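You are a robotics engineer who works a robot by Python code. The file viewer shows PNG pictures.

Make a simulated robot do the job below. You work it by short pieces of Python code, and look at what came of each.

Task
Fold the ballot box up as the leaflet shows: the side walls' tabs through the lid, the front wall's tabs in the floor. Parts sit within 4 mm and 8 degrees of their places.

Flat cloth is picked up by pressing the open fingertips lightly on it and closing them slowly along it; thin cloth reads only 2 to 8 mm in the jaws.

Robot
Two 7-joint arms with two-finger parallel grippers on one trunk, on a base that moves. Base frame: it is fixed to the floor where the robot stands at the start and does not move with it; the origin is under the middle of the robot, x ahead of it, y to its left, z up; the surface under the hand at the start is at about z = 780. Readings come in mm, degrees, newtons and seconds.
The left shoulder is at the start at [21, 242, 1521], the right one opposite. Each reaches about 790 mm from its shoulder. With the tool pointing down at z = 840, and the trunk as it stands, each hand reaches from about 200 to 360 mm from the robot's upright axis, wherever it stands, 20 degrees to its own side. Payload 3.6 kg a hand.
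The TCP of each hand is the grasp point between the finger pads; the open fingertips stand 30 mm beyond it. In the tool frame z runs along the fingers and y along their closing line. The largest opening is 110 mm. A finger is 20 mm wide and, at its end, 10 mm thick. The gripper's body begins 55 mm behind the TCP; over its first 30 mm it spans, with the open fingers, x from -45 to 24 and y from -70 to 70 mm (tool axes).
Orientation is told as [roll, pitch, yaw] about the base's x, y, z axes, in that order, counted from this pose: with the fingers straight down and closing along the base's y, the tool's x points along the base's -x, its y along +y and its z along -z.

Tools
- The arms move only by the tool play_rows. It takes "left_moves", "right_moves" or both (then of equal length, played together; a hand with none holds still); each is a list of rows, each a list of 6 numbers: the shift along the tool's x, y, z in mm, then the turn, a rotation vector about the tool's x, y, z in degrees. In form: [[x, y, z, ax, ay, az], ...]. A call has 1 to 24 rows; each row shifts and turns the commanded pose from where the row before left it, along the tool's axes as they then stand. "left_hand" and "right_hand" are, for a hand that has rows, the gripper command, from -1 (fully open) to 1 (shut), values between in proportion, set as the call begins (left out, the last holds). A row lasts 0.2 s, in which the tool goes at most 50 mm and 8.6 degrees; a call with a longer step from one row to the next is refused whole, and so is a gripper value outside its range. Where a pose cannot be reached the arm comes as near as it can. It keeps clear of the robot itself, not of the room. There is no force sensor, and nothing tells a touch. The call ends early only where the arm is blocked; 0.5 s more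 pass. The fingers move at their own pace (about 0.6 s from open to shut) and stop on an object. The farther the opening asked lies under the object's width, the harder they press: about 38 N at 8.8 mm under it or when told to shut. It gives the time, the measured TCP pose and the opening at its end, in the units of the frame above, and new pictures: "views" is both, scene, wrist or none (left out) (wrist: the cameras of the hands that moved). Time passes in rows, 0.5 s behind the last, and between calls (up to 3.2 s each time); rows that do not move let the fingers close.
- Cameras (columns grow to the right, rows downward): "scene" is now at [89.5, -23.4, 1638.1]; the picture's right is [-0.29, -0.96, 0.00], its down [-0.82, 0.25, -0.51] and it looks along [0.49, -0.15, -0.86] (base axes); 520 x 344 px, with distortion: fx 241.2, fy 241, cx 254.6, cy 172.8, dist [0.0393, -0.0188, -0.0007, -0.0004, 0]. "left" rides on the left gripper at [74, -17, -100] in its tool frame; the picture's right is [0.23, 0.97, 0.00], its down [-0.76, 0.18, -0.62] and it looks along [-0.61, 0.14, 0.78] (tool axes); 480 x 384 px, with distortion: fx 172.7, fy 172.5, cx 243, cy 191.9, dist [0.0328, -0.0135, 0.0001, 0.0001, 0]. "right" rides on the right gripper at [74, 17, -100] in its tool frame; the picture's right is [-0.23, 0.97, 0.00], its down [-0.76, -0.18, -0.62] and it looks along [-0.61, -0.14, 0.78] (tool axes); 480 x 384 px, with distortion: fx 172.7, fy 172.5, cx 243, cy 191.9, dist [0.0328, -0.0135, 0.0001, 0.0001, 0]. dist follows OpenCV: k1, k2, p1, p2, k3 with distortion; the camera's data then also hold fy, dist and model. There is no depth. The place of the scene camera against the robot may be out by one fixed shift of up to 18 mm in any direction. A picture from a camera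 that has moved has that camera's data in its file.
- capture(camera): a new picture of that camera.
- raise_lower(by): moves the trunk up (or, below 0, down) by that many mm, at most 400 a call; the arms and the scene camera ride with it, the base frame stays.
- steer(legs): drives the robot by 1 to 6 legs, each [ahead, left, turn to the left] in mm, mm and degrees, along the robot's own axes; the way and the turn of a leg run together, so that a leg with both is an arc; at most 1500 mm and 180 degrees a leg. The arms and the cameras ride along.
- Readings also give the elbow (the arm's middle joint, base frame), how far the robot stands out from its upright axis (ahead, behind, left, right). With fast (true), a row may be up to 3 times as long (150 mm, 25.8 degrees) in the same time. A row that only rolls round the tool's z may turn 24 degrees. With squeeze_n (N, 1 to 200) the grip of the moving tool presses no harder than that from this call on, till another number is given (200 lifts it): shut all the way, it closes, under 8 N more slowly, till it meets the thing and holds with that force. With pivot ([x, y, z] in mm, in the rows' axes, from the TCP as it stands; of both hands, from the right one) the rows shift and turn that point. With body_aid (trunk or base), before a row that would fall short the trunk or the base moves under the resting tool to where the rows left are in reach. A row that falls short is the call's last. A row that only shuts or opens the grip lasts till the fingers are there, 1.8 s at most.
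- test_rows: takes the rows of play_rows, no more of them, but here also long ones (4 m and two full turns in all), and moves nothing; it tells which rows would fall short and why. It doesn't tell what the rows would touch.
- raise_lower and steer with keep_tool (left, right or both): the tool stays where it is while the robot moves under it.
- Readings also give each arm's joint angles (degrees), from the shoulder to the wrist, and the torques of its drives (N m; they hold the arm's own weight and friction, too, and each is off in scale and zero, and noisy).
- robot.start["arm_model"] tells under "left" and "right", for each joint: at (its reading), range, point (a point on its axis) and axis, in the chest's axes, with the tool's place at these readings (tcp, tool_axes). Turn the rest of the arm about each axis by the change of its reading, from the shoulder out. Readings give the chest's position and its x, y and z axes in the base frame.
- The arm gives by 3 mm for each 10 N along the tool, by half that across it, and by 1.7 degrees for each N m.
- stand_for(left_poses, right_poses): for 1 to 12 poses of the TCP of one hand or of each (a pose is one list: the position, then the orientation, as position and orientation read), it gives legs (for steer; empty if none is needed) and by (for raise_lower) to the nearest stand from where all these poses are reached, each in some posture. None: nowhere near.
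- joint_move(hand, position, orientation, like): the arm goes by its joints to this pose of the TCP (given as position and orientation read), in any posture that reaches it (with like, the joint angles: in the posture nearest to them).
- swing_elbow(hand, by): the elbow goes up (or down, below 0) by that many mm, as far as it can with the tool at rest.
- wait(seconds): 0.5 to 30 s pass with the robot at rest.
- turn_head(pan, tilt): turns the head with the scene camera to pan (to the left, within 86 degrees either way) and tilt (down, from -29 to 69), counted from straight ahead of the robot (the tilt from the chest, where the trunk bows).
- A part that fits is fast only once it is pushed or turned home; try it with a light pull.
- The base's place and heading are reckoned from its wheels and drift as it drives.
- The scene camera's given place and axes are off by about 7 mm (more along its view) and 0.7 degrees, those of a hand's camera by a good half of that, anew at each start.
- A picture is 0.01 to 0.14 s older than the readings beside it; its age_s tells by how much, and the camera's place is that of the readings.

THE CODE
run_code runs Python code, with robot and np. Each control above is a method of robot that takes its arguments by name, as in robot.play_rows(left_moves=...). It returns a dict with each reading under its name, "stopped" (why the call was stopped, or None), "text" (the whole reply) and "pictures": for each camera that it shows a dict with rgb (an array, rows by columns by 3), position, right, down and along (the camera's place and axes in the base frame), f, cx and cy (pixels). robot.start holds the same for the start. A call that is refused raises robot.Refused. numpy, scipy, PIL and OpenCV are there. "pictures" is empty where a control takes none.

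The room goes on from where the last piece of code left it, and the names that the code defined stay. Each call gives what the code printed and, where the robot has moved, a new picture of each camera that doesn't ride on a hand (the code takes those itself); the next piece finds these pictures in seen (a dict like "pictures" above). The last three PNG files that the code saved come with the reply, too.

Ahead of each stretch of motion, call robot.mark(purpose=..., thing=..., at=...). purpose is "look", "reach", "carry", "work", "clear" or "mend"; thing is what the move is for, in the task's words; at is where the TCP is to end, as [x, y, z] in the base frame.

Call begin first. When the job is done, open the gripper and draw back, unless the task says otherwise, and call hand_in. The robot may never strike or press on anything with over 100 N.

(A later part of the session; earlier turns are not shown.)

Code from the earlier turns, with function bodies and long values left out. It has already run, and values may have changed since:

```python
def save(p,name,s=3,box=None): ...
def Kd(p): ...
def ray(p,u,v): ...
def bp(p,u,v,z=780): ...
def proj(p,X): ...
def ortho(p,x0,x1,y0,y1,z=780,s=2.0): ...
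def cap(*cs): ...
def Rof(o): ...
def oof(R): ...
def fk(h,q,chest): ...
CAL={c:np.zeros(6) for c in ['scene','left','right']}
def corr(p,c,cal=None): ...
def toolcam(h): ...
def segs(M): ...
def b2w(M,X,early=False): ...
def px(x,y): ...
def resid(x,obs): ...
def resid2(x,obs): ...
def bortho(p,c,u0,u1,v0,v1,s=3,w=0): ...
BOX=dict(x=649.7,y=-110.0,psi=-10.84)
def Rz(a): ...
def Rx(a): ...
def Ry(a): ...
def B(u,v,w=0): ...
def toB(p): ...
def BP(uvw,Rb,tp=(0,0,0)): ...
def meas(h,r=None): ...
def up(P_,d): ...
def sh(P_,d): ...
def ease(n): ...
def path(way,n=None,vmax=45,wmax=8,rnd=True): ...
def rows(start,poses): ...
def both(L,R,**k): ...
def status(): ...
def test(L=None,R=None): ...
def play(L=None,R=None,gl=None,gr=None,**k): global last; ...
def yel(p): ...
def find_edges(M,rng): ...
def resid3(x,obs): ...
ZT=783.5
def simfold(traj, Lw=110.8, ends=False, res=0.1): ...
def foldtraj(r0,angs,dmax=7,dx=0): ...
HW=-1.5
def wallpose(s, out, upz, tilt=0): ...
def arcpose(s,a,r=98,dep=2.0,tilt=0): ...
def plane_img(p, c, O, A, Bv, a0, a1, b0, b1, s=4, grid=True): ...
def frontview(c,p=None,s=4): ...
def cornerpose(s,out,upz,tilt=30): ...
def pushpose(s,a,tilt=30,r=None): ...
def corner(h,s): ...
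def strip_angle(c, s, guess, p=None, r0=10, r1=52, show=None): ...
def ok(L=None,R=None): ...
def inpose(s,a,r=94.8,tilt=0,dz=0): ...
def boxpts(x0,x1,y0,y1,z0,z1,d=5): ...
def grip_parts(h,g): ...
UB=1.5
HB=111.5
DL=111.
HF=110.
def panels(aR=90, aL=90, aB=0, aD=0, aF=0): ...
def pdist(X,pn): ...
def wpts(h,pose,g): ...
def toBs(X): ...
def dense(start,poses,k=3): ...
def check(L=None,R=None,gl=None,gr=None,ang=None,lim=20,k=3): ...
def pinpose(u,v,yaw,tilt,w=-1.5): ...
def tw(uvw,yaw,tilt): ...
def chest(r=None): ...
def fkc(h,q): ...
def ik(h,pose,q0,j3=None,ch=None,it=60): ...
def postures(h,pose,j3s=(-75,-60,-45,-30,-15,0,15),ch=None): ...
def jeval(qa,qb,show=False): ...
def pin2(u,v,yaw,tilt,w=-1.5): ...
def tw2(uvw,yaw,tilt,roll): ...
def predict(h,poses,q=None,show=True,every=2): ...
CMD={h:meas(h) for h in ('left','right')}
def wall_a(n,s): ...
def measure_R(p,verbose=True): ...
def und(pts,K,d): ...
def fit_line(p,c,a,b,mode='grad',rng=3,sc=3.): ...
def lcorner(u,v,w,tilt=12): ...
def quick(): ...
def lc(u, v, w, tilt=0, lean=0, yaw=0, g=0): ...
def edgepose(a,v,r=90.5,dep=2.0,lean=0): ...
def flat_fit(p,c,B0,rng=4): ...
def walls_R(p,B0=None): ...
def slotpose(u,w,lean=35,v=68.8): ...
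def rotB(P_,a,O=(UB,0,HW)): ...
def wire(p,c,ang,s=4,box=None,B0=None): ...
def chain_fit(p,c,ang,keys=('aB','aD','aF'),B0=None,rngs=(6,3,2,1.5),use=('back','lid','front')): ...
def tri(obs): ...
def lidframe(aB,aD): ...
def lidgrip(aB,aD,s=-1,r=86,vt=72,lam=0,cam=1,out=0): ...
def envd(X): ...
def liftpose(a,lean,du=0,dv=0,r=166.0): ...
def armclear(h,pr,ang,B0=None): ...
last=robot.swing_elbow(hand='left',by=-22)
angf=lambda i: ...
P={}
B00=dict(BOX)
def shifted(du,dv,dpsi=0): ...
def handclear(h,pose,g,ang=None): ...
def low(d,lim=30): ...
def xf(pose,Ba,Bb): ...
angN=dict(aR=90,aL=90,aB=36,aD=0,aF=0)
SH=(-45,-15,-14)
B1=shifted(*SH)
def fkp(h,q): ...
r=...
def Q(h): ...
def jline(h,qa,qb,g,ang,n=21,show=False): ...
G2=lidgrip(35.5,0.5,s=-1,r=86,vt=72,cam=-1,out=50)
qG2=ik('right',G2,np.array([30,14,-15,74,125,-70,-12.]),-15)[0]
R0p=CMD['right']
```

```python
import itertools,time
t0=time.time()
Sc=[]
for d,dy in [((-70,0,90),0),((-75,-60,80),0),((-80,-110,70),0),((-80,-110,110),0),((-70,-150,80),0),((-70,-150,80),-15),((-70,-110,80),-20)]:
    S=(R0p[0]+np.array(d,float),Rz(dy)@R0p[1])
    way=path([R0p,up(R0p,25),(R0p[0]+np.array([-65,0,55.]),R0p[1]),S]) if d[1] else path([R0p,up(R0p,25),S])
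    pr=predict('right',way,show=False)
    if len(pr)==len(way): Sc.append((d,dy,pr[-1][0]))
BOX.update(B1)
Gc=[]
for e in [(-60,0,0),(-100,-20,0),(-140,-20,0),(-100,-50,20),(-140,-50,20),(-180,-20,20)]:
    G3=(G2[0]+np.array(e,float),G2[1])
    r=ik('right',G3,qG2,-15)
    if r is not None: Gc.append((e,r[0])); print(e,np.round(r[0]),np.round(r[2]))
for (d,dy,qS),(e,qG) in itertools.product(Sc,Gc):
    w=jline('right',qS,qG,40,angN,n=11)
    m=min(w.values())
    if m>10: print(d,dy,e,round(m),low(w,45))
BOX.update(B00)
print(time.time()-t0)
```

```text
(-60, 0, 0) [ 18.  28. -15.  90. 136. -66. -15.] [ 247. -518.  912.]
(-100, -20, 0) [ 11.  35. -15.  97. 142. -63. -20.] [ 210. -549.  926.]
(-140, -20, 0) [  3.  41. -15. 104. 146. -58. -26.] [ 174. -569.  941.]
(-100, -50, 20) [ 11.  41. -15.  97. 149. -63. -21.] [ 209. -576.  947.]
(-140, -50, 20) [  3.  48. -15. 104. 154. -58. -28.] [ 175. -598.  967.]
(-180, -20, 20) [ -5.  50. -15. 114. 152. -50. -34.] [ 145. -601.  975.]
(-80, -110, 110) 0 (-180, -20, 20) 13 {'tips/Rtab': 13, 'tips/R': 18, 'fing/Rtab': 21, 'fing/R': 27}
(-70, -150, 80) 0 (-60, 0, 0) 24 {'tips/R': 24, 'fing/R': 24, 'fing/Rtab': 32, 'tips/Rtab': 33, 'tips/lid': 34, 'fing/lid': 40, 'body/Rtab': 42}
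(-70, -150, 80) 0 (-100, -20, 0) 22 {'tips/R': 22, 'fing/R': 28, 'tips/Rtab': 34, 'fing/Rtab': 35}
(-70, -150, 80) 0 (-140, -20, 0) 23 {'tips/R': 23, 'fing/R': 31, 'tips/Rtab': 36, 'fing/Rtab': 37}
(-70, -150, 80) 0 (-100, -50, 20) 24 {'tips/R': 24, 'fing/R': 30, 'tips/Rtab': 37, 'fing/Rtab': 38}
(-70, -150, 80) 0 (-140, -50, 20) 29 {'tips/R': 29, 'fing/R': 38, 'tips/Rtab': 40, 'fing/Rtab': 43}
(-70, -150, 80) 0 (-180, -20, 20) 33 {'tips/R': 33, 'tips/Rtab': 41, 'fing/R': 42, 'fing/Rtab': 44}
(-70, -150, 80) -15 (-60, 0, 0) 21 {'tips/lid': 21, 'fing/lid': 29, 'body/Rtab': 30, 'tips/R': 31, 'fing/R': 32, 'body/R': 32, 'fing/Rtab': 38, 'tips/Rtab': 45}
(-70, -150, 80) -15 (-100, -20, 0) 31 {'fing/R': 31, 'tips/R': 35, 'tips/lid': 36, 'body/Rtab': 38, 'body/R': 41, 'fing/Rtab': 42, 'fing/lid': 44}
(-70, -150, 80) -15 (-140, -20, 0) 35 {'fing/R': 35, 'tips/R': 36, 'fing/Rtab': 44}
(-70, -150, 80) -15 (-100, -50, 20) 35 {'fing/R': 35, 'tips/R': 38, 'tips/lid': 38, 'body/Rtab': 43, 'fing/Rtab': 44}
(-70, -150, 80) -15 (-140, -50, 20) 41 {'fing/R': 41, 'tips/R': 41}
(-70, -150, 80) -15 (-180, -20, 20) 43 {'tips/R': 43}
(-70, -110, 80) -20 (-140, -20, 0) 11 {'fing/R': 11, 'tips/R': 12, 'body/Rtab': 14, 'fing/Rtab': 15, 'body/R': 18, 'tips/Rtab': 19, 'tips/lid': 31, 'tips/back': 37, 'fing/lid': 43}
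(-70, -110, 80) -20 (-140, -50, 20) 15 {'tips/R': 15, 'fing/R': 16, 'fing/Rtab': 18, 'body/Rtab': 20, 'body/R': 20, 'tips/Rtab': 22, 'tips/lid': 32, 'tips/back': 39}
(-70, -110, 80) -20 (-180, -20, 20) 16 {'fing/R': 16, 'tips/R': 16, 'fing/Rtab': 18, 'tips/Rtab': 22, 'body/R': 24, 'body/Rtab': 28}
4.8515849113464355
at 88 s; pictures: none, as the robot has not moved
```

```python
S=(R0p[0]+np.array([-65,-175,72.]),Rz(-15)@R0p[1])
way=[up(R0p,7),up(R0p,22)]+path([up(R0p,22),(R0p[0]+np.array([-70,4,55.]),R0p[1]),(R0p[0]+np.array([-88,-70,72.]),Rz(-5)@R0p[1]),S])
print(len(way)); 
pr=predict('right',way,show=True)
test(None,way)
check(None,way,45.5,60.7,angN,25)
BOX.update(B1)
for e in [(-50,0,0),(-70,-5,0)]:
    G3=(G2[0]+np.array(e,float),G2[1]); qG=ik('right',G3,qG2,-15)[0]
    print(e,low(jline('right',pr[-1][0],qG,60,angN),45))
BOX.update(B00)
```

```text
10
   1 [ 25.   8. -72. 105. 127.  85.  35.] elbow [ 285. -396.  886.] chest [ 158. -256. -280.]
   3 [ 24.   8. -73. 110. 124.  91.  31.] elbow [ 281. -396.  885.] chest [ 155. -256. -282.]
   5 [ 18.   9. -77. 122. 113. 103.  24.] elbow [ 248. -401.  877.] chest [ 124. -264. -294.]
   7 [ 15.  20. -73. 134. 109. 108.  23.] elbow [ 225. -458.  885.] chest [ 107. -324. -289.]
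   9 [ 15.  31. -67. 139. 114. 107.  28.] elbow [ 221. -512.  906.] chest [ 105. -378. -268.]
   10 [ 16.  33. -66. 139. 115. 107.  30.] elbow [ 220. -524.  912.] chest [ 105. -390. -262.]
right hand would fall short: row 4, 5, 6, 7 (row 4: the arm would meet the robot's body; short by 19.0 mm and 0.0 degrees; the last pose is in reach with the trunk moved by 50.0 mm; with body_aid the robot looks for a place from which the rows are in reach)
{'left tips lid': (-1.5, 0.3), 'left fing lid': (13.1, 10.0), 'left body L': (13.8, 10.0), 'left wrist L': (23.2, 10.0), 'left wrist Ltab': (19.0, 10.0), 'right tips floor': (-1.2, 0.7), 'right tips R': (23.1, 5.7), 'right tips table': (-0.4, 0.3), 'right fing floor': (6.7, 0.3), 'right fing R': (14.1, 0.3), 'right fing table': (9.9, 0.3), 'right body R': (6.5, 0.3), 'right body table': (18.9, 0.3), 'hands': (53.3, 2.0)}
(-50, 0, 0) {'tips/lid': 12, 'fing/lid': 20, 'fing/R': 34, 'tips/front': 37, 'tips/R': 38, 'body/R': 42, 'body/Rtab': 43, 'fing/Rtab': 45}
(-70, -5, 0) {'tips/lid': 22, 'fing/lid': 31, 'fing/R': 35, 'tips/R': 39}
at 88 s; pictures: scene
```

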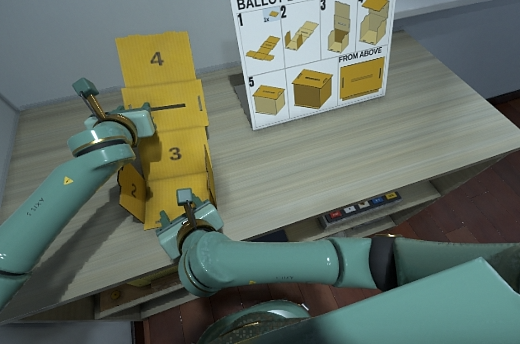

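```python
def rp(d,dy=0,dt=0): 
    Rr=Rz(dy)@R0p[1]
    return (R0p[0]+np.array(d,float),Rr)
opts={
 'a':[rp((-28,4,70)),rp((-42,0,135)),rp((-55,-90,140),-5),rp((-60,-185,110),-12)],
 'b':[rp((-28,4,70),8),rp((-45,0,125),12),rp((-60,-90,130),5),rp((-60,-185,105),-10)],
 'c':[rp((-35,4,60),15),rp((-62,-5,95),25),rp((-80,-90,100),15),rp((-70,-185,90),-5)],
}
for k,wp in opts.items():
    way=[up(R0p,7),up(R0p,22)]+path([up(R0p,22)]+wp)
    print('==',k,len(way)); test(None,way)
    check(None,way,45.5,60.7,angN,30)
    pr=predict('right',way,show=False); print(np.round(pr[-1][0]))
    BOX.update(B1)
    for e in [(-70,-5,0),(-100,-20,0)]:
        G3=(G2[0]+np.array(e,float),G2[1]); qG=ik('right',G3,qG2,-15)[0]
        print(e,low(jline('right',pr[-1][0],qG,60,angN),45))
    BOX.update(B00)
```

```text
== a 11
right hand would fall short: row 4, 5, 6, 7, 8 (row 4: the arm would meet the robot's body; short by 13.0 mm and 0.0 degrees; the last pose is in reach with the trunk moved by 50.0 mm; with body_aid the robot looks for a place from which the rows are in reach)
{'left tips lid': (-1.5, 0.3), 'left fing lid': (13.1, 11.0), 'left body L': (13.8, 11.0), 'left wrist L': (23.2, 11.0), 'left wrist Ltab': (19.0, 11.0), 'right tips floor': (-1.2, 0.7), 'right tips R': (21.2, 6.7), 'right tips table': (-0.4, 0.3), 'right fing floor': (6.7, 0.3), 'right fing R': (14.1, 0.3), 'right fing table': (9.9, 0.3), 'right body R': (6.5, 0.3), 'right body table': (18.9, 0.3), 'right cam R': (29.0, 0.3), 'hands': (49.6, 6.0)}
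[ 18.  35. -62. 146. 120. 111.  22.]
(-70, -5, 0) {'tips/lid': 33, 'fing/lid': 43}
(-100, -20, 0) {}
== b 11
right hand would fall short: row 5, 6, 7, 8 (row 5: the arm would meet the robot's body; short by 34.0 mm and 3.0 degrees; the last pose is in reach with the trunk moved by 50.0 mm; with body_aid the robot looks for a place from which the rows are in reach)
{'left tips lid': (-1.5, 0.3), 'left fing lid': (13.1, 11.0), 'left body L': (13.8, 11.0), 'left wrist L': (23.2, 11.0), 'left wrist Ltab': (19.0, 11.0), 'right tips floor': (-1.2, 0.7), 'right tips R': (11.3, 6.7), 'right tips table': (-0.4, 0.3), 'right fing floor': (6.7, 0.3), 'right fing R': (14.1, 0.3), 'right fing table': (9.9, 0.3), 'right body R': (6.5, 0.3), 'right body table': (18.9, 0.3), 'right cam R': (29.0, 0.3), 'hands': (53.3, 2.3)}
[ 19.  37. -63. 146. 123. 107.  26.]
(-70, -5, 0) {'tips/lid': 34, 'fing/lid': 44}
(-100, -20, 0) {}
== c 12
right hand would fall short: row 6, 7, 8, 9 (row 6: the arm would meet the robot's body; short by 28.0 mm and 6.0 degrees; the last pose is in reach with the trunk moved by 50.0 mm; with body_aid the robot looks for a place from which the rows are in reach)
{'left tips lid': (-1.5, 0.3), 'left fing lid': (13.1, 12.0), 'left body L': (13.8, 12.0), 'left wrist L': (23.2, 12.0), 'left wrist Ltab': (19.0, 12.0), 'right tips floor': (-1.2, 0.7), 'right tips R': (6.8, 7.3), 'right tips table': (-0.4, 0.3), 'right fing floor': (6.7, 0.3), 'right fing R': (14.1, 0.3), 'right fing table': (9.9, 0.3), 'right body R': (6.5, 0.3), 'right body table': (18.9, 0.3), 'right cam R': (29.0, 0.3), 'hands': (53.3, 2.0)}
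[ 18.  42. -65. 146. 128.  97.  32.]
(-70, -5, 0) {'tips/lid': 35, 'tips/R': 43}
(-100, -20, 0) {'tips/R': 43}
at 88 s; pictures: scene
```

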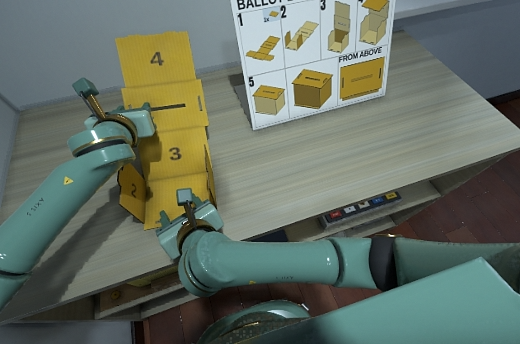

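```python
def rp(d,dy=0,dt=0): 
    Rr=Rz(dy)@R0p[1]@Ry(dt)
    return (R0p[0]+np.array(d,float),Rr)
print(np.round(rp((0,0,0),0,20)[1][:,2],2),np.round(R0p[1][:,2],2))
sg=1 if rp((0,0,0),0,20)[1][2,2]<R0p[1][2,2] else -1
opts={
 'a':[rp((-18,4,70),0,8*sg),rp((-35,0,140),0,22*sg),rp((-45,-90,142),-3,22*sg),rp((-45,-185,100),-10,12*sg)],
 'b':[rp((-18,4,70),0,12*sg),rp((-40,0,135),0,30*sg),rp((-55,-90,135),-3,30*sg),rp((-55,-190,90),-10,20*sg)],
 'c':[rp((-25,6,65),0,14*sg),rp((-62,0,110),0,32*sg),rp((-75,-90,105),-3,32*sg),rp((-60,-190,80),-10,20*sg)],
}
for k,wp in opts.items():
    way=[up(R0p,7),up(R0p,22)]+path([up(R0p,22)]+wp)
    print('==',k,len(way)); test(None,way)
    check(None,way,45.5,60.7,angN,30)
    pr=predict('right',way,show=False); print(np.round(pr[-1][0]))
    BOX.update(B1)
    for e in [(-70,-5,0),(-100,-20,0)]:
        G3=(G2[0]+np.array(e,float),G2[1]); qG=ik('right',G3,qG2,-15)[0]
        print(e,low(jline('right',pr[-1][0],qG,60,angN),45))
    BOX.update(B00)
```

```text
[ 0.94  0.2  -0.26] [ 0.8   0.17 -0.57]
== a 11
every row is in reach
{'left tips lid': (-1.5, 0.3), 'left fing lid': (13.1, 11.0), 'left body L': (13.8, 11.0), 'left wrist L': (23.2, 11.0), 'left wrist Ltab': (19.0, 11.0), 'right tips floor': (-1.2, 0.7), 'right tips R': (19.5, 8.7), 'right tips Rtab': (29.2, 6.7), 'right tips table': (-0.4, 0.3), 'right fing floor': (6.7, 0.3), 'right fing R': (14.1, 0.3), 'right fing table': (9.9, 0.3), 'right body R': (6.5, 0.3), 'right body table': (18.9, 0.3), 'right cam R': (29.0, 0.3), 'hands': (44.9, 3.7)}
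[ 15.  26. -47. 143. 133. 119.   4.]
(-70, -5, 0) {'tips/lid': 39}
(-100, -20, 0) {}
== b 12
every row is in reach
{'left tips lid': (-1.5, 0.3), 'left fing lid': (13.1, 12.0), 'left body L': (13.8, 12.0), 'left wrist L': (23.2, 12.0), 'left wrist Ltab': (19.0, 12.0), 'right tips floor': (-1.2, 0.7), 'right tips R': (17.9, 7.3), 'right tips table': (-0.4, 0.3), 'right fing floor': (6.7, 0.3), 'right fing R': (14.1, 0.3), 'right fing table': (9.9, 0.3), 'right body R': (6.5, 0.3), 'right body table': (18.9, 0.3), 'right cam R': (29.0, 0.3), 'hands': (38.2, 4.7)}
[ 17.  26. -45. 143. 135. 129.  -2.]
(-70, -5, 0) {'tips/lid': 40}
(-100, -20, 0) {}
== c 12
every row is in reach
{'left tips lid': (-1.5, 0.3), 'left fing lid': (13.1, 12.0), 'left body L': (13.8, 12.0), 'left wrist L': (23.2, 12.0), 'left wrist Ltab': (19.0, 12.0), 'right tips floor': (-1.2, 0.7), 'right tips R': (19.5, 7.7), 'right tips table': (-0.4, 0.3), 'right fing floor': (6.7, 0.3), 'right fing R': (14.1, 0.3), 'right fing table': (9.9, 0.3), 'right body R': (6.5, 0.3), 'right body table': (18.9, 0.3), 'right cam R': (29.0, 0.3), 'hands': (38.4, 4.3)}
[ 16.  27. -46. 142. 136. 126.   1.]
(-70, -5, 0) {'tips/lid': 39}
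(-100, -20, 0) {}
at 88 s; pictures: scene
```

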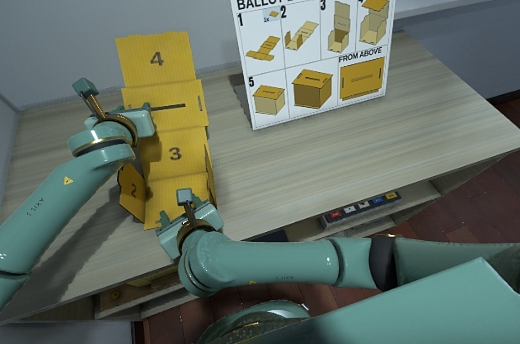

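```python
wpR=[rp((-18,4,70),0,8*sg),rp((-35,0,140),0,22*sg),rp((-42,-90,144),-3,22*sg),rp((-32,-185,102),-10,12*sg)]
robot.mark(purpose="clear",thing="floor of the ballot box",at=[float(x) for x in wpR[-1][0]])
play(None,[up(R0p,7),up(R0p,22)])
cap('scene','left','right')
save(P['scene'],'s.png',4,(80,40,300,260))
save(P['right'],'r.png',2)
for c in ['scene','left']:
    print(c,chain_fit(P[c],c,dict(angN)))
```

```text
left pos [776.  -70.5 897.8] box [114.8  67.6 114.3] ori [-0.1, 63.7, 167.8] err(box) [ 1.4 -0.8 -2.4] [0.  0.3 0.2] grip 45.5
   q [42.3, 23.9, -50.7, 97.4, 10.9, -66.8, -107.0] tq [12.66, 1.58, 5.24, 5.13, -0.77, 0.2, -0.01] elbow [436.6, 193.3, 950.9]
right pos [544.  -98.3 824. ] box [-105.9   -9.    40.5] ori [0.3, 54.9, -167.6] err(box) [-2.  -1.1 -1. ] [-0.2  0.   0.2] grip 60.7
   q [24.8, 7.4, -72.2, 107.7, 126.3, 88.5, 32.1] tq [6.14, -6.04, 2.31, 6.88, -0.65, -0.48, 0.02] elbow [288.0, -396.3, 885.6]
t 89.1 chest [198.8, -131.6, 1186.9] stopped None []
scene ({'aR': 90.0, 'aL': 90.0, 'aB': 31.8, 'aD': 4.1, 'aF': -3.5}, 120, 0.18)
left ({'aR': 90.0, 'aL': 90.0, 'aB': 38.8, 'aD': -8.0, 'aF': 0.6}, 81, 0.09)
at 89 s; pictures: scene, s.png, r.png
```

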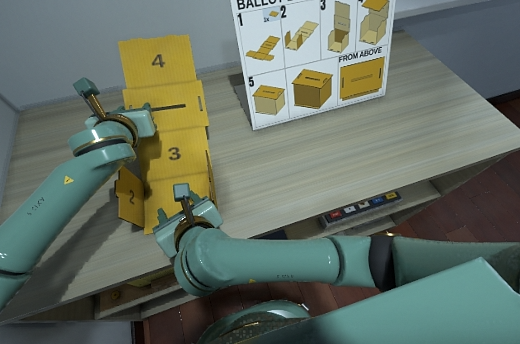

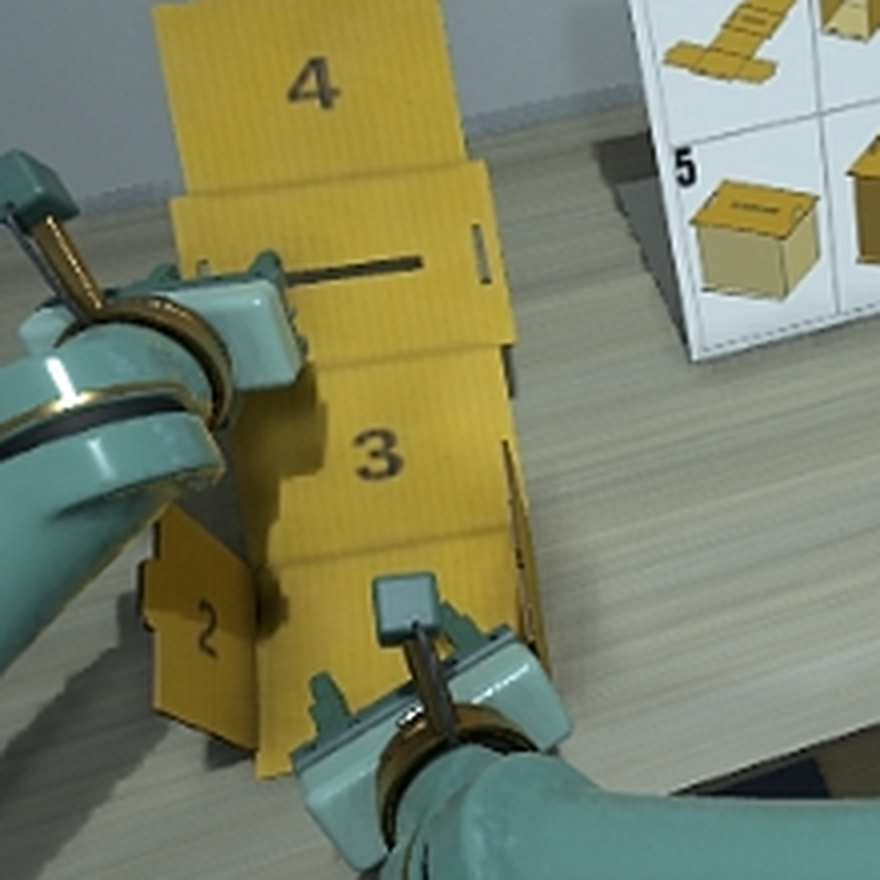

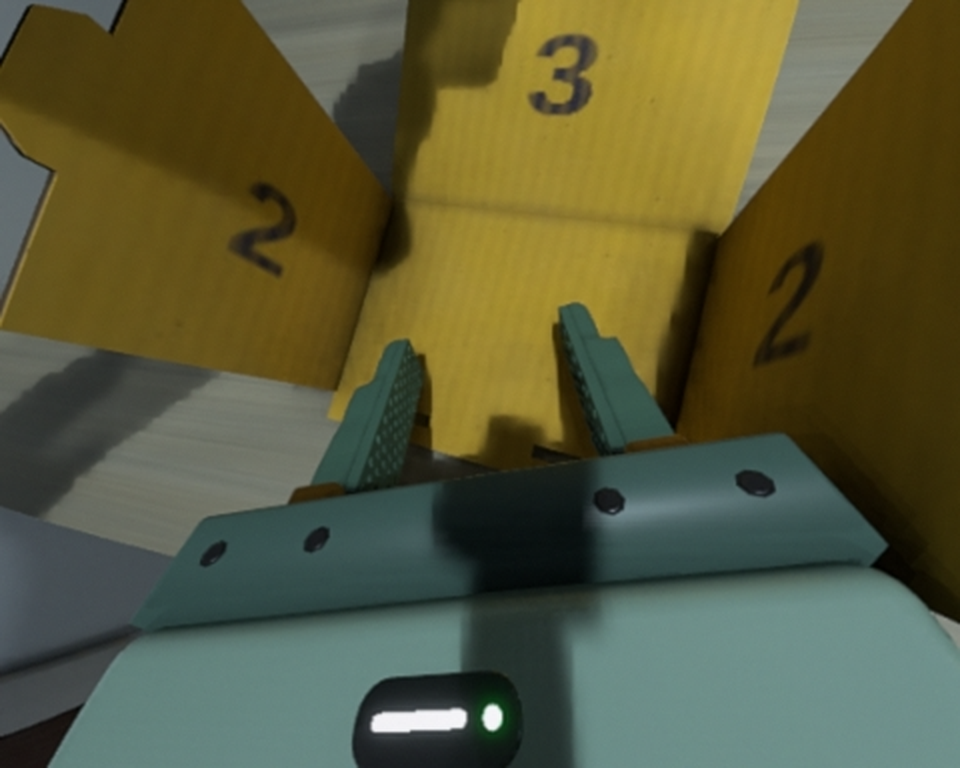

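```python
for k,v in panels(90,90,90,90,90).items(): print(k,[np.round(x,1).tolist() if hasattr(x,'shape') else x for x in v])
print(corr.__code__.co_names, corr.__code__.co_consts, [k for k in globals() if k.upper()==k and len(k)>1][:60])
print(CAL if 'CAL' in globals() else None)
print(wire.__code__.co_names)
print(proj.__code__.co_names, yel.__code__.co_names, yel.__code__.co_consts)
```

```text
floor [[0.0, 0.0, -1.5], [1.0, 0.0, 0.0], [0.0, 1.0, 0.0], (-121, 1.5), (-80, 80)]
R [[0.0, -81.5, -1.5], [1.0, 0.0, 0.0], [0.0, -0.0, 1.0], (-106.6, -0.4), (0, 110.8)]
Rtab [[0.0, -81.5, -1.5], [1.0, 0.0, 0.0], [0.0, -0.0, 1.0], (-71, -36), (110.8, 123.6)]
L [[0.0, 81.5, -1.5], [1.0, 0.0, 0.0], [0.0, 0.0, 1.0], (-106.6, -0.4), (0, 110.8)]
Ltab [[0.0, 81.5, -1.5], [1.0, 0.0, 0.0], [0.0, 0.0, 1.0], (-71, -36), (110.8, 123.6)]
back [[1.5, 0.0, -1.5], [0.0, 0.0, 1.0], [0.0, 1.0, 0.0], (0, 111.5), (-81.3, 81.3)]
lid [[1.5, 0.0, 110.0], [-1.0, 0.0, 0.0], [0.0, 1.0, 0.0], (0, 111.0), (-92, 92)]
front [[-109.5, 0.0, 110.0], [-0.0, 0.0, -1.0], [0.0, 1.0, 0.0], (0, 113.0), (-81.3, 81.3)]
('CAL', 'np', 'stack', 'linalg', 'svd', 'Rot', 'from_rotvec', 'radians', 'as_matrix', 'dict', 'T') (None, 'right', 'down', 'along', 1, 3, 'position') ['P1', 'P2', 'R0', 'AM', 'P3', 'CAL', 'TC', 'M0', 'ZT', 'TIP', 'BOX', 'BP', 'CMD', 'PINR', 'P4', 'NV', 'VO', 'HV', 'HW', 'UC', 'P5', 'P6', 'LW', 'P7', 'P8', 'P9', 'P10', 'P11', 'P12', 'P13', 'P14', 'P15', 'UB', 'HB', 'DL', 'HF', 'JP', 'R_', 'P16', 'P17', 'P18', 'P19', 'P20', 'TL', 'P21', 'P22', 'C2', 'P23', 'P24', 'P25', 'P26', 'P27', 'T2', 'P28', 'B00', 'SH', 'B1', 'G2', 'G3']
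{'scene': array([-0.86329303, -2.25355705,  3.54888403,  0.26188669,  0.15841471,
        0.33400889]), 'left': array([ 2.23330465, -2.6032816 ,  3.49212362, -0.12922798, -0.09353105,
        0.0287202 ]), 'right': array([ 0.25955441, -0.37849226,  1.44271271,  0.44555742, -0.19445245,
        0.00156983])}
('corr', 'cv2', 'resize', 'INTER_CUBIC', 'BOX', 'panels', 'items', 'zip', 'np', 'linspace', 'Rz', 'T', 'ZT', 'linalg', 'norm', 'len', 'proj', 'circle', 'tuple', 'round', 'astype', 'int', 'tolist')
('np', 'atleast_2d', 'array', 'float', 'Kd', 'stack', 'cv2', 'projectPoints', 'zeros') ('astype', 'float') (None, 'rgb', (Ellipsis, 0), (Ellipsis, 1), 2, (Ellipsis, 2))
at 89 s; pictures: none, as the robot has not moved
```

```python
from scipy.optimize import least_squares
from scipy.ndimage import map_coordinates, gaussian_filter
import cv2
from PIL import Image
SW=[(-106.6,0),(-106.6,110.8),(-71,110.8),(-71,117),(-64.5,123.6),(-42.5,123.6),(-36,117),(-36,110.8),(-0.4,110.8),(-0.4,0)]
def rect(a0,a1,b0,b1): return [(a0,b0),(a1,b0),(a1,b1),(a0,b1)]
POLY=dict(floor=[rect(-121,1.5,-81,81)],R=[SW],L=[SW],back=[rect(0,111.5,-81.3,81.3)],
  lid=[rect(0,111,-92,92),rect(38,75,76.8,82.6)[::-1],rect(38,75,-82.6,-76.8)[::-1],rect(53.5,61.5,-45,45)[::-1]],
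  front=[[(0,-81.3),(110,-81.3),(110,-54),(113,-52),(113,-27),(110,-25),(110,25),(113,27),(113,52),(110,54),(110,81.3),(0,81.3)]])
def S0(**k):
    s=dict(x=BOX['x'],y=BOX['y'],z=0.,psi=BOX['psi'],pit=0.,rol=0.,aR=90.,aL=90.,aB=0.,aD=0.,aF=0.); s.update(k); return s
def frames(s):
    # pit>0: the floor's rear is higher than its front
    Rf=Rz(s['psi'])@Ry(-s['pit'])@Rx(s['rol']); O=np.array([s['x'],s['y'],ZT+s['z']])
    F={}; eu=np.array([1.,0,0]); ev=np.array([0,1.,0])
    F['floor']=(np.array([0,0,HW]),eu,ev)
    for n,sg_,a in (('R',-1,s['aR']),('L',1,s['aL'])):
        a=np.radians(a); F[n]=(np.array([0,sg_*80.,HW]),eu,np.array([0,sg_*np.cos(a),np.sin(a)]))
    o=np.array([UB,0,HW]); a=0
    for n,da,Ln in (('back',s['aB'],HB),('lid',s['aD'],DL),('front',s['aF'],HF)):
        a+=np.radians(da); d=np.array([np.cos(a),0,np.sin(a)]); F[n]=(o,d,ev); o=o+Ln*d
    return {n:(O+Rf@o,Rf@a,Rf@b) for n,(o,a,b) in F.items()}
def area(p): 
    p=np.array(p,float); return .5*np.sum(p[:,0]*np.roll(p[:,1],-1)-np.roll(p[:,0],-1)*p[:,1])
SAMP={}
for n,polys in POLY.items():
    L_=[]
    for i,pl in enumerate(polys):
        pl=np.array(pl,float); sgn=np.sign(area(pl))*(1 if i==0 else -1)
        for a,b in zip(pl,np.roll(pl,-1,0)):
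            Ln=np.linalg.norm(b-a)
            if Ln<7: continue
            t=(b-a)/Ln; nn=sgn*np.array([t[1],-t[0]]); k=max(1,int(Ln/6))
            for e in (np.arange(k)+.5)/k: L_.append(np.r_[a+(b-a)*e,t,nn])
    SAMP[n]=np.array(L_)
def pts3(F,n,ab,off=0):
    o,a,b=F[n]; return o+ab[:,:1]*a+ab[:,1:2]*b+np.reshape(off,(-1,1))*np.cross(a,b)
def occl(F,X,C,skip):
    m=np.zeros(len(X),bool)
    for n,(o,a,b) in F.items():
        if n==skip: continue
        nn=np.cross(a,b); d=X-C; t=((o-C)@nn)/(d@nn+1e-9); H=C+t[:,None]*d-o
        pl=np.array(POLY[n][0],np.float32)
        ins=np.array([cv2.pointPolygonTest(pl,(float(x),float(y)),True)>-3 for x,y in zip(H@a,H@b)])
        m|=ins&(t>0)
    return m   # another panel lies before or behind along this ray
def chroma(p):
    im=gaussian_filter(p['rgb'].astype(float),(.5,.5,0)); S_=im.sum(2)+20
    return (im[...,0]-im[...,2])/S_,(im[...,1]-im[...,0])/S_,(im[...,0]+im[...,1])/2-im[...,2]
def edges(s,p,c,rng,use=None):
    pc=corr(p,c); C=np.array(pc['position'],float); al=np.array(pc['along']); F=frames(s); ch,gr,ye=chroma(p); H,W=ch.shape; out=[]
    for n,Sm in SAMP.items():
        if use and n not in use: continue
        X=pts3(F,n,Sm[:,:2]); dd=X-C; okk=(dd@al)/np.linalg.norm(dd,axis=1)>.45
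        okk&=~occl(F,X,C,n)
        if not okk.any(): continue
        Sm=Sm[okk]; x0=proj(pc,pts3(F,n,Sm[:,:2])); xt=proj(pc,pts3(F,n,Sm[:,:2]+Sm[:,2:4]))-x0; xn=proj(pc,pts3(F,n,Sm[:,:2]+Sm[:,4:6]))-x0
        N=np.c_[xt[:,1],-xt[:,0]]; N/=np.linalg.norm(N,axis=1)[:,None]+1e-9; N*=np.sign(np.sum(N*xn,1))[:,None]
        xo=proj(pc,pts3(F,n,Sm[:,:2],1.5))-x0; off=1.5*np.sign(np.sum(xo*N,1))
        x1=proj(pc,pts3(F,n,Sm[:,:2],off)); ts=np.arange(-rng-2,rng+2.01,.25)
        for i in range(len(Sm)):
            q=x1[i]+ts[:,None]*N[i]
            if q.min()<1 or q[:,0].max()>W-2 or q[:,1].max()>H-2: continue
            pr=map_coordinates(ch,[q[:,1],q[:,0]],order=1); pg=map_coordinates(gr,[q[:,1],q[:,0]],order=1)
            g=-(pr[8:]-pr[:-8]); tt=ts[4:-4]; m=np.abs(tt)<=rng
            j=np.argmax(np.where(m,g,-9))
            if g[j]<.13 or j<2 or j>len(g)-3: continue
            if pg[min(j+12,len(pg)-1)]>.06: continue
            lo=pr[min(j+12,len(pr)-1)]; hi=pr[max(j-4,0)]; mid=(lo+hi)/2
            seg=pr[max(j-4,0):j+13]; k=np.argmax(seg<mid)
            if k==0: continue
            t=ts[max(j-4,0)+k]-.25*(mid-seg[k])/(seg[k-1]-seg[k]+1e-9)
            out.append((n,Sm[i,:2],off[i],x1[i]+t*N[i],N[i]))
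    return pc,out
def gfit(s0,cams,keys,rngs=(8,4,2.5,2),use=None,PP=None,prior=None,verbose=True):
    PP=PP or P; s=dict(s0)
    for rng in rngs:
        ob=[]
        for c in cams:
            pc,o=edges(s,PP[c],c,rng*(1 if c!='scene' else .6),use)
            for n in set(x[0] for x in o):
                oo=[x for x in o if x[0]==n]; ob.append((pc,n,np.array([x[1] for x in oo]),np.array([x[2] for x in oo]),np.array([x[3] for x in oo]),np.array([x[4] for x in oo])))
        def res(x):
            t=dict(s); t.update(zip(keys,x)); F=frames(t)
            r=[np.sum((proj(pc,pts3(F,n,ab,off))-xx)*N,1) for pc,n,ab,off,xx,N in ob]
            r.append(np.array([(t[k]-s0[k])/((prior or {}).get(k,30))*.5 for k in keys]))
            return np.concatenate(r)
        sol=least_squares(res,[s[k] for k in keys],loss='cauchy',f_scale=max(.4,rng/5)); s.update(zip(keys,map(float,sol.x)))
    if verbose:
        try: sd=np.sqrt(np.diag(np.linalg.inv(sol.jac.T@sol.jac)))*.5
        except Exception: sd=np.zeros(len(keys))
        cnt={}
        for o in ob: cnt[o[1]]=cnt.get(o[1],0)+len(o[2])
        print(cams,' '.join(f'{k}={s[k]:.1f}({d:.1f})' for k,d in zip(keys,sd)),'med',round(float(np.median(np.abs(sol.fun))),2),cnt)
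    return s
def over(s,c,name,sc=3,box=None,p=None):
    p=p or P[c]; pc=corr(p,c); im=cv2.resize(p['rgb'],None,fx=sc,fy=sc,interpolation=cv2.INTER_CUBIC); F=frames(s); C=np.array(pc['position'],float)
    for n,polys in POLY.items():
        for pl in polys:
            pl=np.array(pl,float)
            for a,b in zip(pl,np.roll(pl,-1,0)):
                k=max(2,int(np.linalg.norm(b-a)/3)); X=pts3(F,n,a+(b-a)*np.linspace(0,1,k)[:,None]); d=X-C
                X=X[(d@np.array(pc['along']))/np.linalg.norm(d,axis=1)>.45]
                if len(X):
                    for x in proj(pc,X): cv2.circle(im,tuple(np.round((x+.5)*sc-.5).astype(int).tolist()),1,(255,0,0) if n in('floor','lid') else (0,0,255),-1)
    if box: im=im[box[1]*sc:box[3]*sc,box[0]*sc:box[2]*sc]
    Image.fromarray(im).save(name)
K=['x','y','z','psi','pit','rol','aB','aD','aF']
s=gfit(S0(aB=25,pit=7,z=12,x=645),['scene'],K)
s2=gfit(s,['right'],['x','y','z','psi','pit','rol','aB'])
s3=gfit(s,['scene','left','right'],K)
over(s3,'scene','s.png',4,(80,20,300,260)); over(s3,'right','r.png',2); over(s3,'left','l.png',2)
```

```text
['scene'] x=637.0(0.7) y=-111.0(0.3) z=19.4(1.7) psi=-12.1(0.2) pit=8.7(0.6) rol=0.1(0.4) aB=15.7(2.7) aD=7.8(3.9) aF=-0.3(2.2) med 0.12 {'L': 40, 'back': 22, 'lid': 11, 'front': 59, 'floor': 17}
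['right'] x=630.6(0.3) y=-107.4(0.3) z=14.6(0.4) psi=-14.3(0.3) pit=8.3(0.3) rol=1.5(0.3) aB=19.4(0.6) med 0.16 {'back': 15, 'floor': 4, 'R': 12, 'L': 32}
['scene', 'left', 'right'] x=633.4(0.2) y=-112.9(0.2) z=23.1(0.7) psi=-11.2(0.1) pit=8.5(0.2) rol=0.3(0.1) aB=15.1(0.5) aD=8.4(0.7) aF=-0.8(0.5) med 0.34 {'L': 58, 'back': 33, 'lid': 42, 'front': 90, 'floor': 19, 'R': 10}
at 89 s; pictures: s.png, r.png, l.png
```

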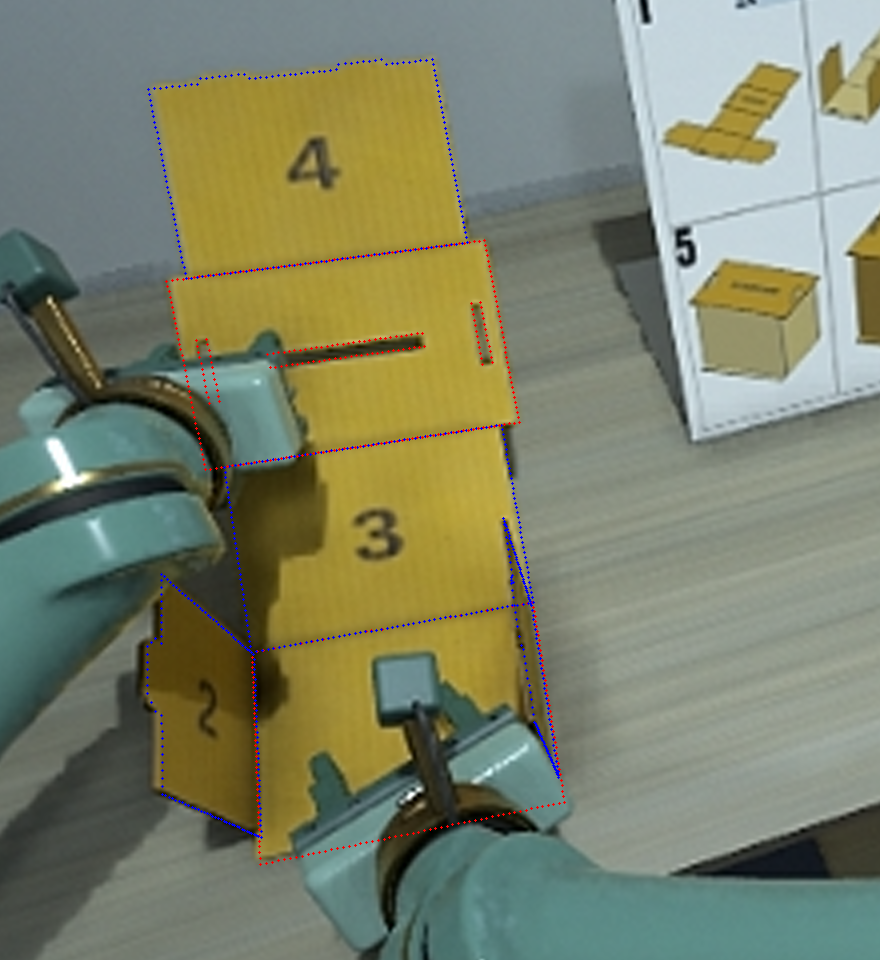

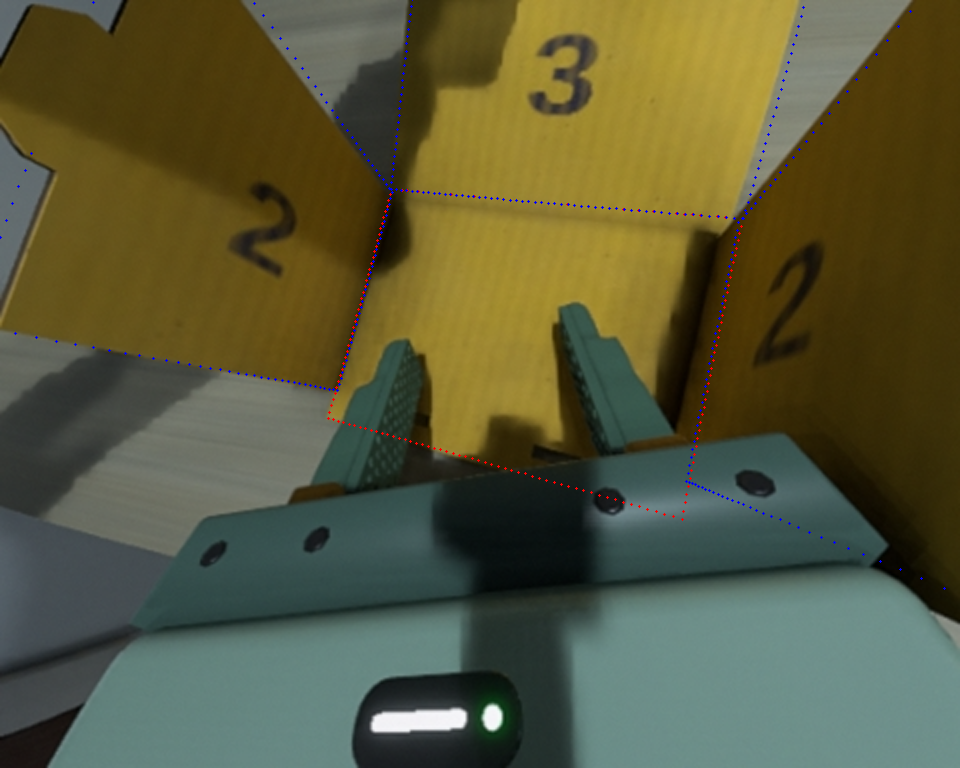

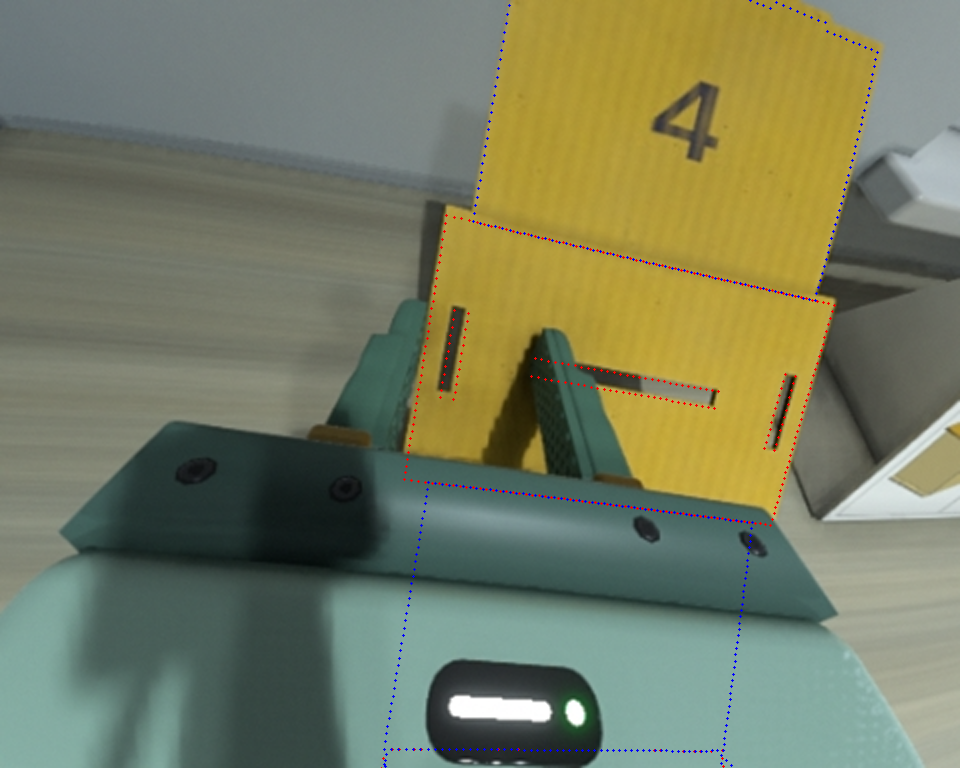

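```python
RECT=dict(floor=[(-121,1.5,-81,81)],R=[(-106.6,-.4,0,110.8),(-71,-36,110,123.6)],L=[(-106.6,-.4,0,110.8),(-71,-36,110,123.6)],back=[(0,111.5,-81.3,81.3)],lid=[(0,111,-92,92)],front=[(0,113,-81.3,81.3)])
def clr(h,pose,g,s):
    F=frames(s); out={}
    for k,X in wpts(h,pose,g).items():
        for e,d in envd(X).items(): out[(k,e)]=float(np.min(d))
        for n,(o,a,b) in F.items():
            D=X-o; A_=D@a; B_=D@b; N_=D@np.cross(a,b)
            out[(k,n)]=min(float(np.min(np.sqrt(np.maximum(0,np.maximum(a0-A_,A_-a1))**2+np.maximum(0,np.maximum(b0-B_,B_-b1))**2+N_**2)))-1.5 for a0,a1,b0,b1 in RECT[n])
    return out
def pclr(h,poses,g,s,start=None,k=3,lim=25):
    ds=dense(start or CMD[h],poses,k); w={}
    for i,p_ in enumerate(ds):
        p_=p_ if isinstance(p_[0],np.ndarray) and p_[0].shape==(3,) else p_[1]
        for kk,v in clr(h,p_,g,s((i+1)/k) if callable(s) else s).items():
            if v<w.get(kk,(1e9,))[0]: w[kk]=(v,(i+1)/k)
    return {f'{a}/{b}':(round(v,1),round(t,1)) for (a,b),(v,t) in sorted(w.items(),key=lambda x:x[1]) if v<lim}
sT=S0(x=636.5,y=-109.5,z=18.5,psi=-12.3,pit=8.6,aB=17,aD=6.5,aF=0)
print('R now',low(clr('right',meas('right'),60.7,sT)))
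print('L now',low(clr('left',meas('left'),45.5,sT)))
way=path([CMD['right']]+wpR)
print(pclr('right',way,60.7,sT))
X=wpts('right',meas('right'),60.7)['body']; Xb=toBs(X); i=np.argsort(Xb[:,1])[:8]; print(np.round(Xb[i]))
for i,p_ in enumerate(way): print(i+1,np.round(toB(p_[0])),low(clr('right',p_,60.7,sT),25))
```

```text
R now {'body/R': -1, 'fing/R': 4, 'tips/floor': 6, 'fing/floor': 17, 'tips/table': 18, 'fing/table': 28}
L now {'tips/lid': -1, 'fing/lid': 11, 'wrist/L': 11}
{'body/R': (-1.4, 0.3), 'fing/R': (4.7, 0.3), 'tips/R': (6.0, 4.7), 'tips/floor': (11.6, 0.3), 'fing/floor': (23.7, 0.3), 'tips/table': (24.5, 0.3)}
[[-173. -108.   83.]
 [-171. -106.   87.]
 [-170. -106.   80.]
 [-168. -105.   91.]
 [-167. -105.   84.]
 [-166. -104.   77.]
 [-166. -104.   95.]
 [-165. -104.   88.]]
1 [-110.   -8.   58.] {'body/R': -1, 'fing/R': 6, 'tips/floor': 23}
2 [-123.   -8.   91.] {'fing/R': 9, 'body/R': 10}
3 [-131.  -12.  130.] {'fing/R': 23}
4 [-137.  -26.  160.] {'tips/R': 22}
5 [-131.  -69.  162.] {'tips/R': 12}
6 [-124. -112.  160.] {'tips/R': 15}
7 [-111. -150.  143.] {'tips/R': 22, 'fing/R': 24}
8 [-101. -180.  129.] {}
9 [ -96. -195.  121.] {}
at 89 s; pictures: none, as the robot has not moved
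```

```python
sT2=dict(sT,pit=12,z=25,x=633)
opts={
 'a':[rp((-14,10,33)),rp((-28,22,75),0,7*sg),rp((-40,14,150),0,22*sg),rp((-45,-25,180),0,26*sg),rp((-42,-110,180),-3,26*sg),rp((-32,-195,125),-10,14*sg)],
 'b':[rp((-14,12,33),-3),rp((-24,26,75),-5,9*sg),rp((-36,18,150),-4,25*sg),rp((-42,-25,182),-3,30*sg),rp((-42,-110,182),-3,28*sg),rp((-28,-195,125),-10,16*sg)],
}
for k,wp in opts.items():
    way=path([CMD['right']]+wp,vmax=42)
    print('==',k,len(way)); test(None,way)
    print(pclr('right',way,60.7,sT)); print(pclr('right',way,60.7,sT2))
    for i,p_ in enumerate(way[:4]): print(i+1,np.round(toB(p_[0])),low(clr('right',p_,60.7,sT),25))
    check(None,way,45.5,60.7,dict(angN,aR=0,aL=0),25)
    pr=predict('right',way,show=False); print(np.round(pr[-1][0]),max(x[0][3] for x in pr))
```

```text
== a 11
right hand would fall short: row 3, 4, 5, 6 (row 3: the arm would meet the robot's body; short by 27.0 mm and 5.0 degrees; the last pose is in reach with the trunk moved by 50.0 mm; with body_aid the robot looks for a place from which the rows are in reach)
{'body/R': (-1.4, 0.3), 'fing/R': (7.2, 0.3), 'tips/floor': (9.6, 0.3), 'fing/floor': (21.6, 0.3), 'tips/table': (22.2, 0.3)}
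{'body/R': (-1.5, 0.3), 'tips/floor': (6.1, 0.3), 'fing/R': (6.4, 0.3), 'fing/floor': (18.6, 0.3), 'tips/table': (22.2, 0.3), 'tips/L': (24.3, 2.0)}
1 [-116.   -2.   50.] {'body/R': 3, 'fing/R': 13, 'tips/floor': 17}
2 [-130.    4.   78.] {'body/R': 16, 'fing/R': 23}
3 [-139.    5.  116.] {}
4 [-144.   -1.  155.] {}
{'left tips lid': (-1.5, 0.3), 'left fing lid': (13.1, 11.0), 'right tips floor': (19.0, 0.3), 'right tips table': (22.2, 0.3), 'hands': (43.3, 4.7)}
[  9.  10. -32. 144. 126. 127. -23.] 144.36001903856317
== b 12
every row is in reach
{'body/R': (-1.2, 0.3), 'fing/R': (7.9, 0.3), 'tips/floor': (9.3, 0.3), 'fing/L': (19.7, 3.0), 'tips/L': (20.3, 3.0), 'fing/floor': (21.3, 0.3), 'tips/table': (21.9, 0.3)}
{'body/R': (-1.4, 0.3), 'tips/floor': (5.8, 0.3), 'fing/R': (7.0, 0.3), 'fing/floor': (18.3, 0.3), 'fing/L': (18.9, 3.0), 'tips/L': (19.5, 3.0), 'tips/table': (21.9, 0.3)}
1 [-115.   -2.   49.] {'body/R': 4, 'fing/R': 15, 'tips/floor': 16}
2 [-127.    7.   74.] {'body/R': 19, 'tips/L': 24, 'fing/L': 24}
3 [-135.   11.  107.] {'fing/L': 20, 'tips/L': 20}
4 [-139.    6.  141.] {}
{'left tips lid': (-1.5, 0.3), 'left fing lid': (13.1, 12.0), 'right tips floor': (18.7, 0.3), 'right tips table': (21.9, 0.3), 'hands': (37.9, 5.3)}
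[  8.   4. -28. 143. 123. 130. -31.] 143.17885100526075
at 89 s; pictures: scene
```

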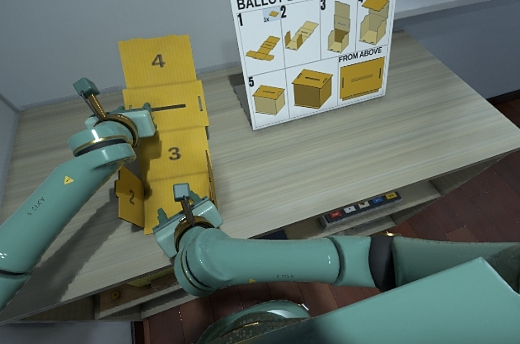

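```python
wp=[rp((-14,12,33),-3),rp((-24,23,75),-5,9*sg),rp((-36,14,150),-4,25*sg),rp((-42,-25,178),-3,30*sg),rp((-42,-110,178),-3,28*sg),rp((-24,-200,120),-10,16*sg)]
way=path([CMD['right']]+wp,vmax=42)
ok(None,way)
robot.mark(purpose="clear",thing="floor of the ballot box",at=[float(x) for x in wp[-1][0]])
play(None,way)
cap('scene','left','right')
s=gfit(sT,['scene'],K)
s2=gfit(s,['right'],['x','y','z','psi','pit','rol','aB','aD'])
over(s,'scene','s.png',4,(80,20,300,260)); over(s2,'right','r.png',2)
```

```text
every row is in reach
left pos [775.9 -70.6 897.8] box [114.8  67.5 114.3] ori [-0.4, 63.7, 167.5] err(box) [ 1.4 -0.9 -2.4] [0.2 0.3 0.2] grip 45.5
   q [42.3, 23.9, -50.7, 97.4, 10.9, -66.7, -107.1] tq [12.34, 1.53, 5.38, 5.47, -0.75, 0.15, 0.01] elbow [434.8, 190.8, 950.6]
right pos [ 522.4 -297.7  923.8] box [ -84.5 -208.4  140.3] ori [0.0, 39.0, -177.8] err(box) [0.2 0.  0.8] [-0.   0.   0.2] grip 60.7
   q [30.8, 32.8, -50.8, 142.6, 143.4, 128.1, 8.1] tq [7.47, 0.79, 3.46, 4.69, -0.47, -0.52, 0.06] elbow [296.1, -535.6, 935.7]
t 92.4 chest [198.6, -131.9, 1186.9] stopped None []
['scene'] x=636.7(0.6) y=-110.4(0.3) z=19.4(1.4) psi=-12.3(0.1) pit=9.3(0.4) rol=0.0(0.3) aB=15.4(2.1) aD=6.9(3.3) aF=-0.4(2.2) med 0.11 {'L': 39, 'back': 26, 'lid': 15, 'front': 59, 'floor': 43}
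['right'] x=634.4(0.3) y=-104.9(1.0) z=14.2(1.1) psi=-12.7(0.2) pit=9.2(0.3) rol=1.8(0.2) aB=16.7(0.6) aD=7.4(1.3) med 0.14 {'L': 30, 'back': 24, 'lid': 11, 'floor': 6, 'R': 12}
at 92 s; pictures: scene, s.png, r.png
```

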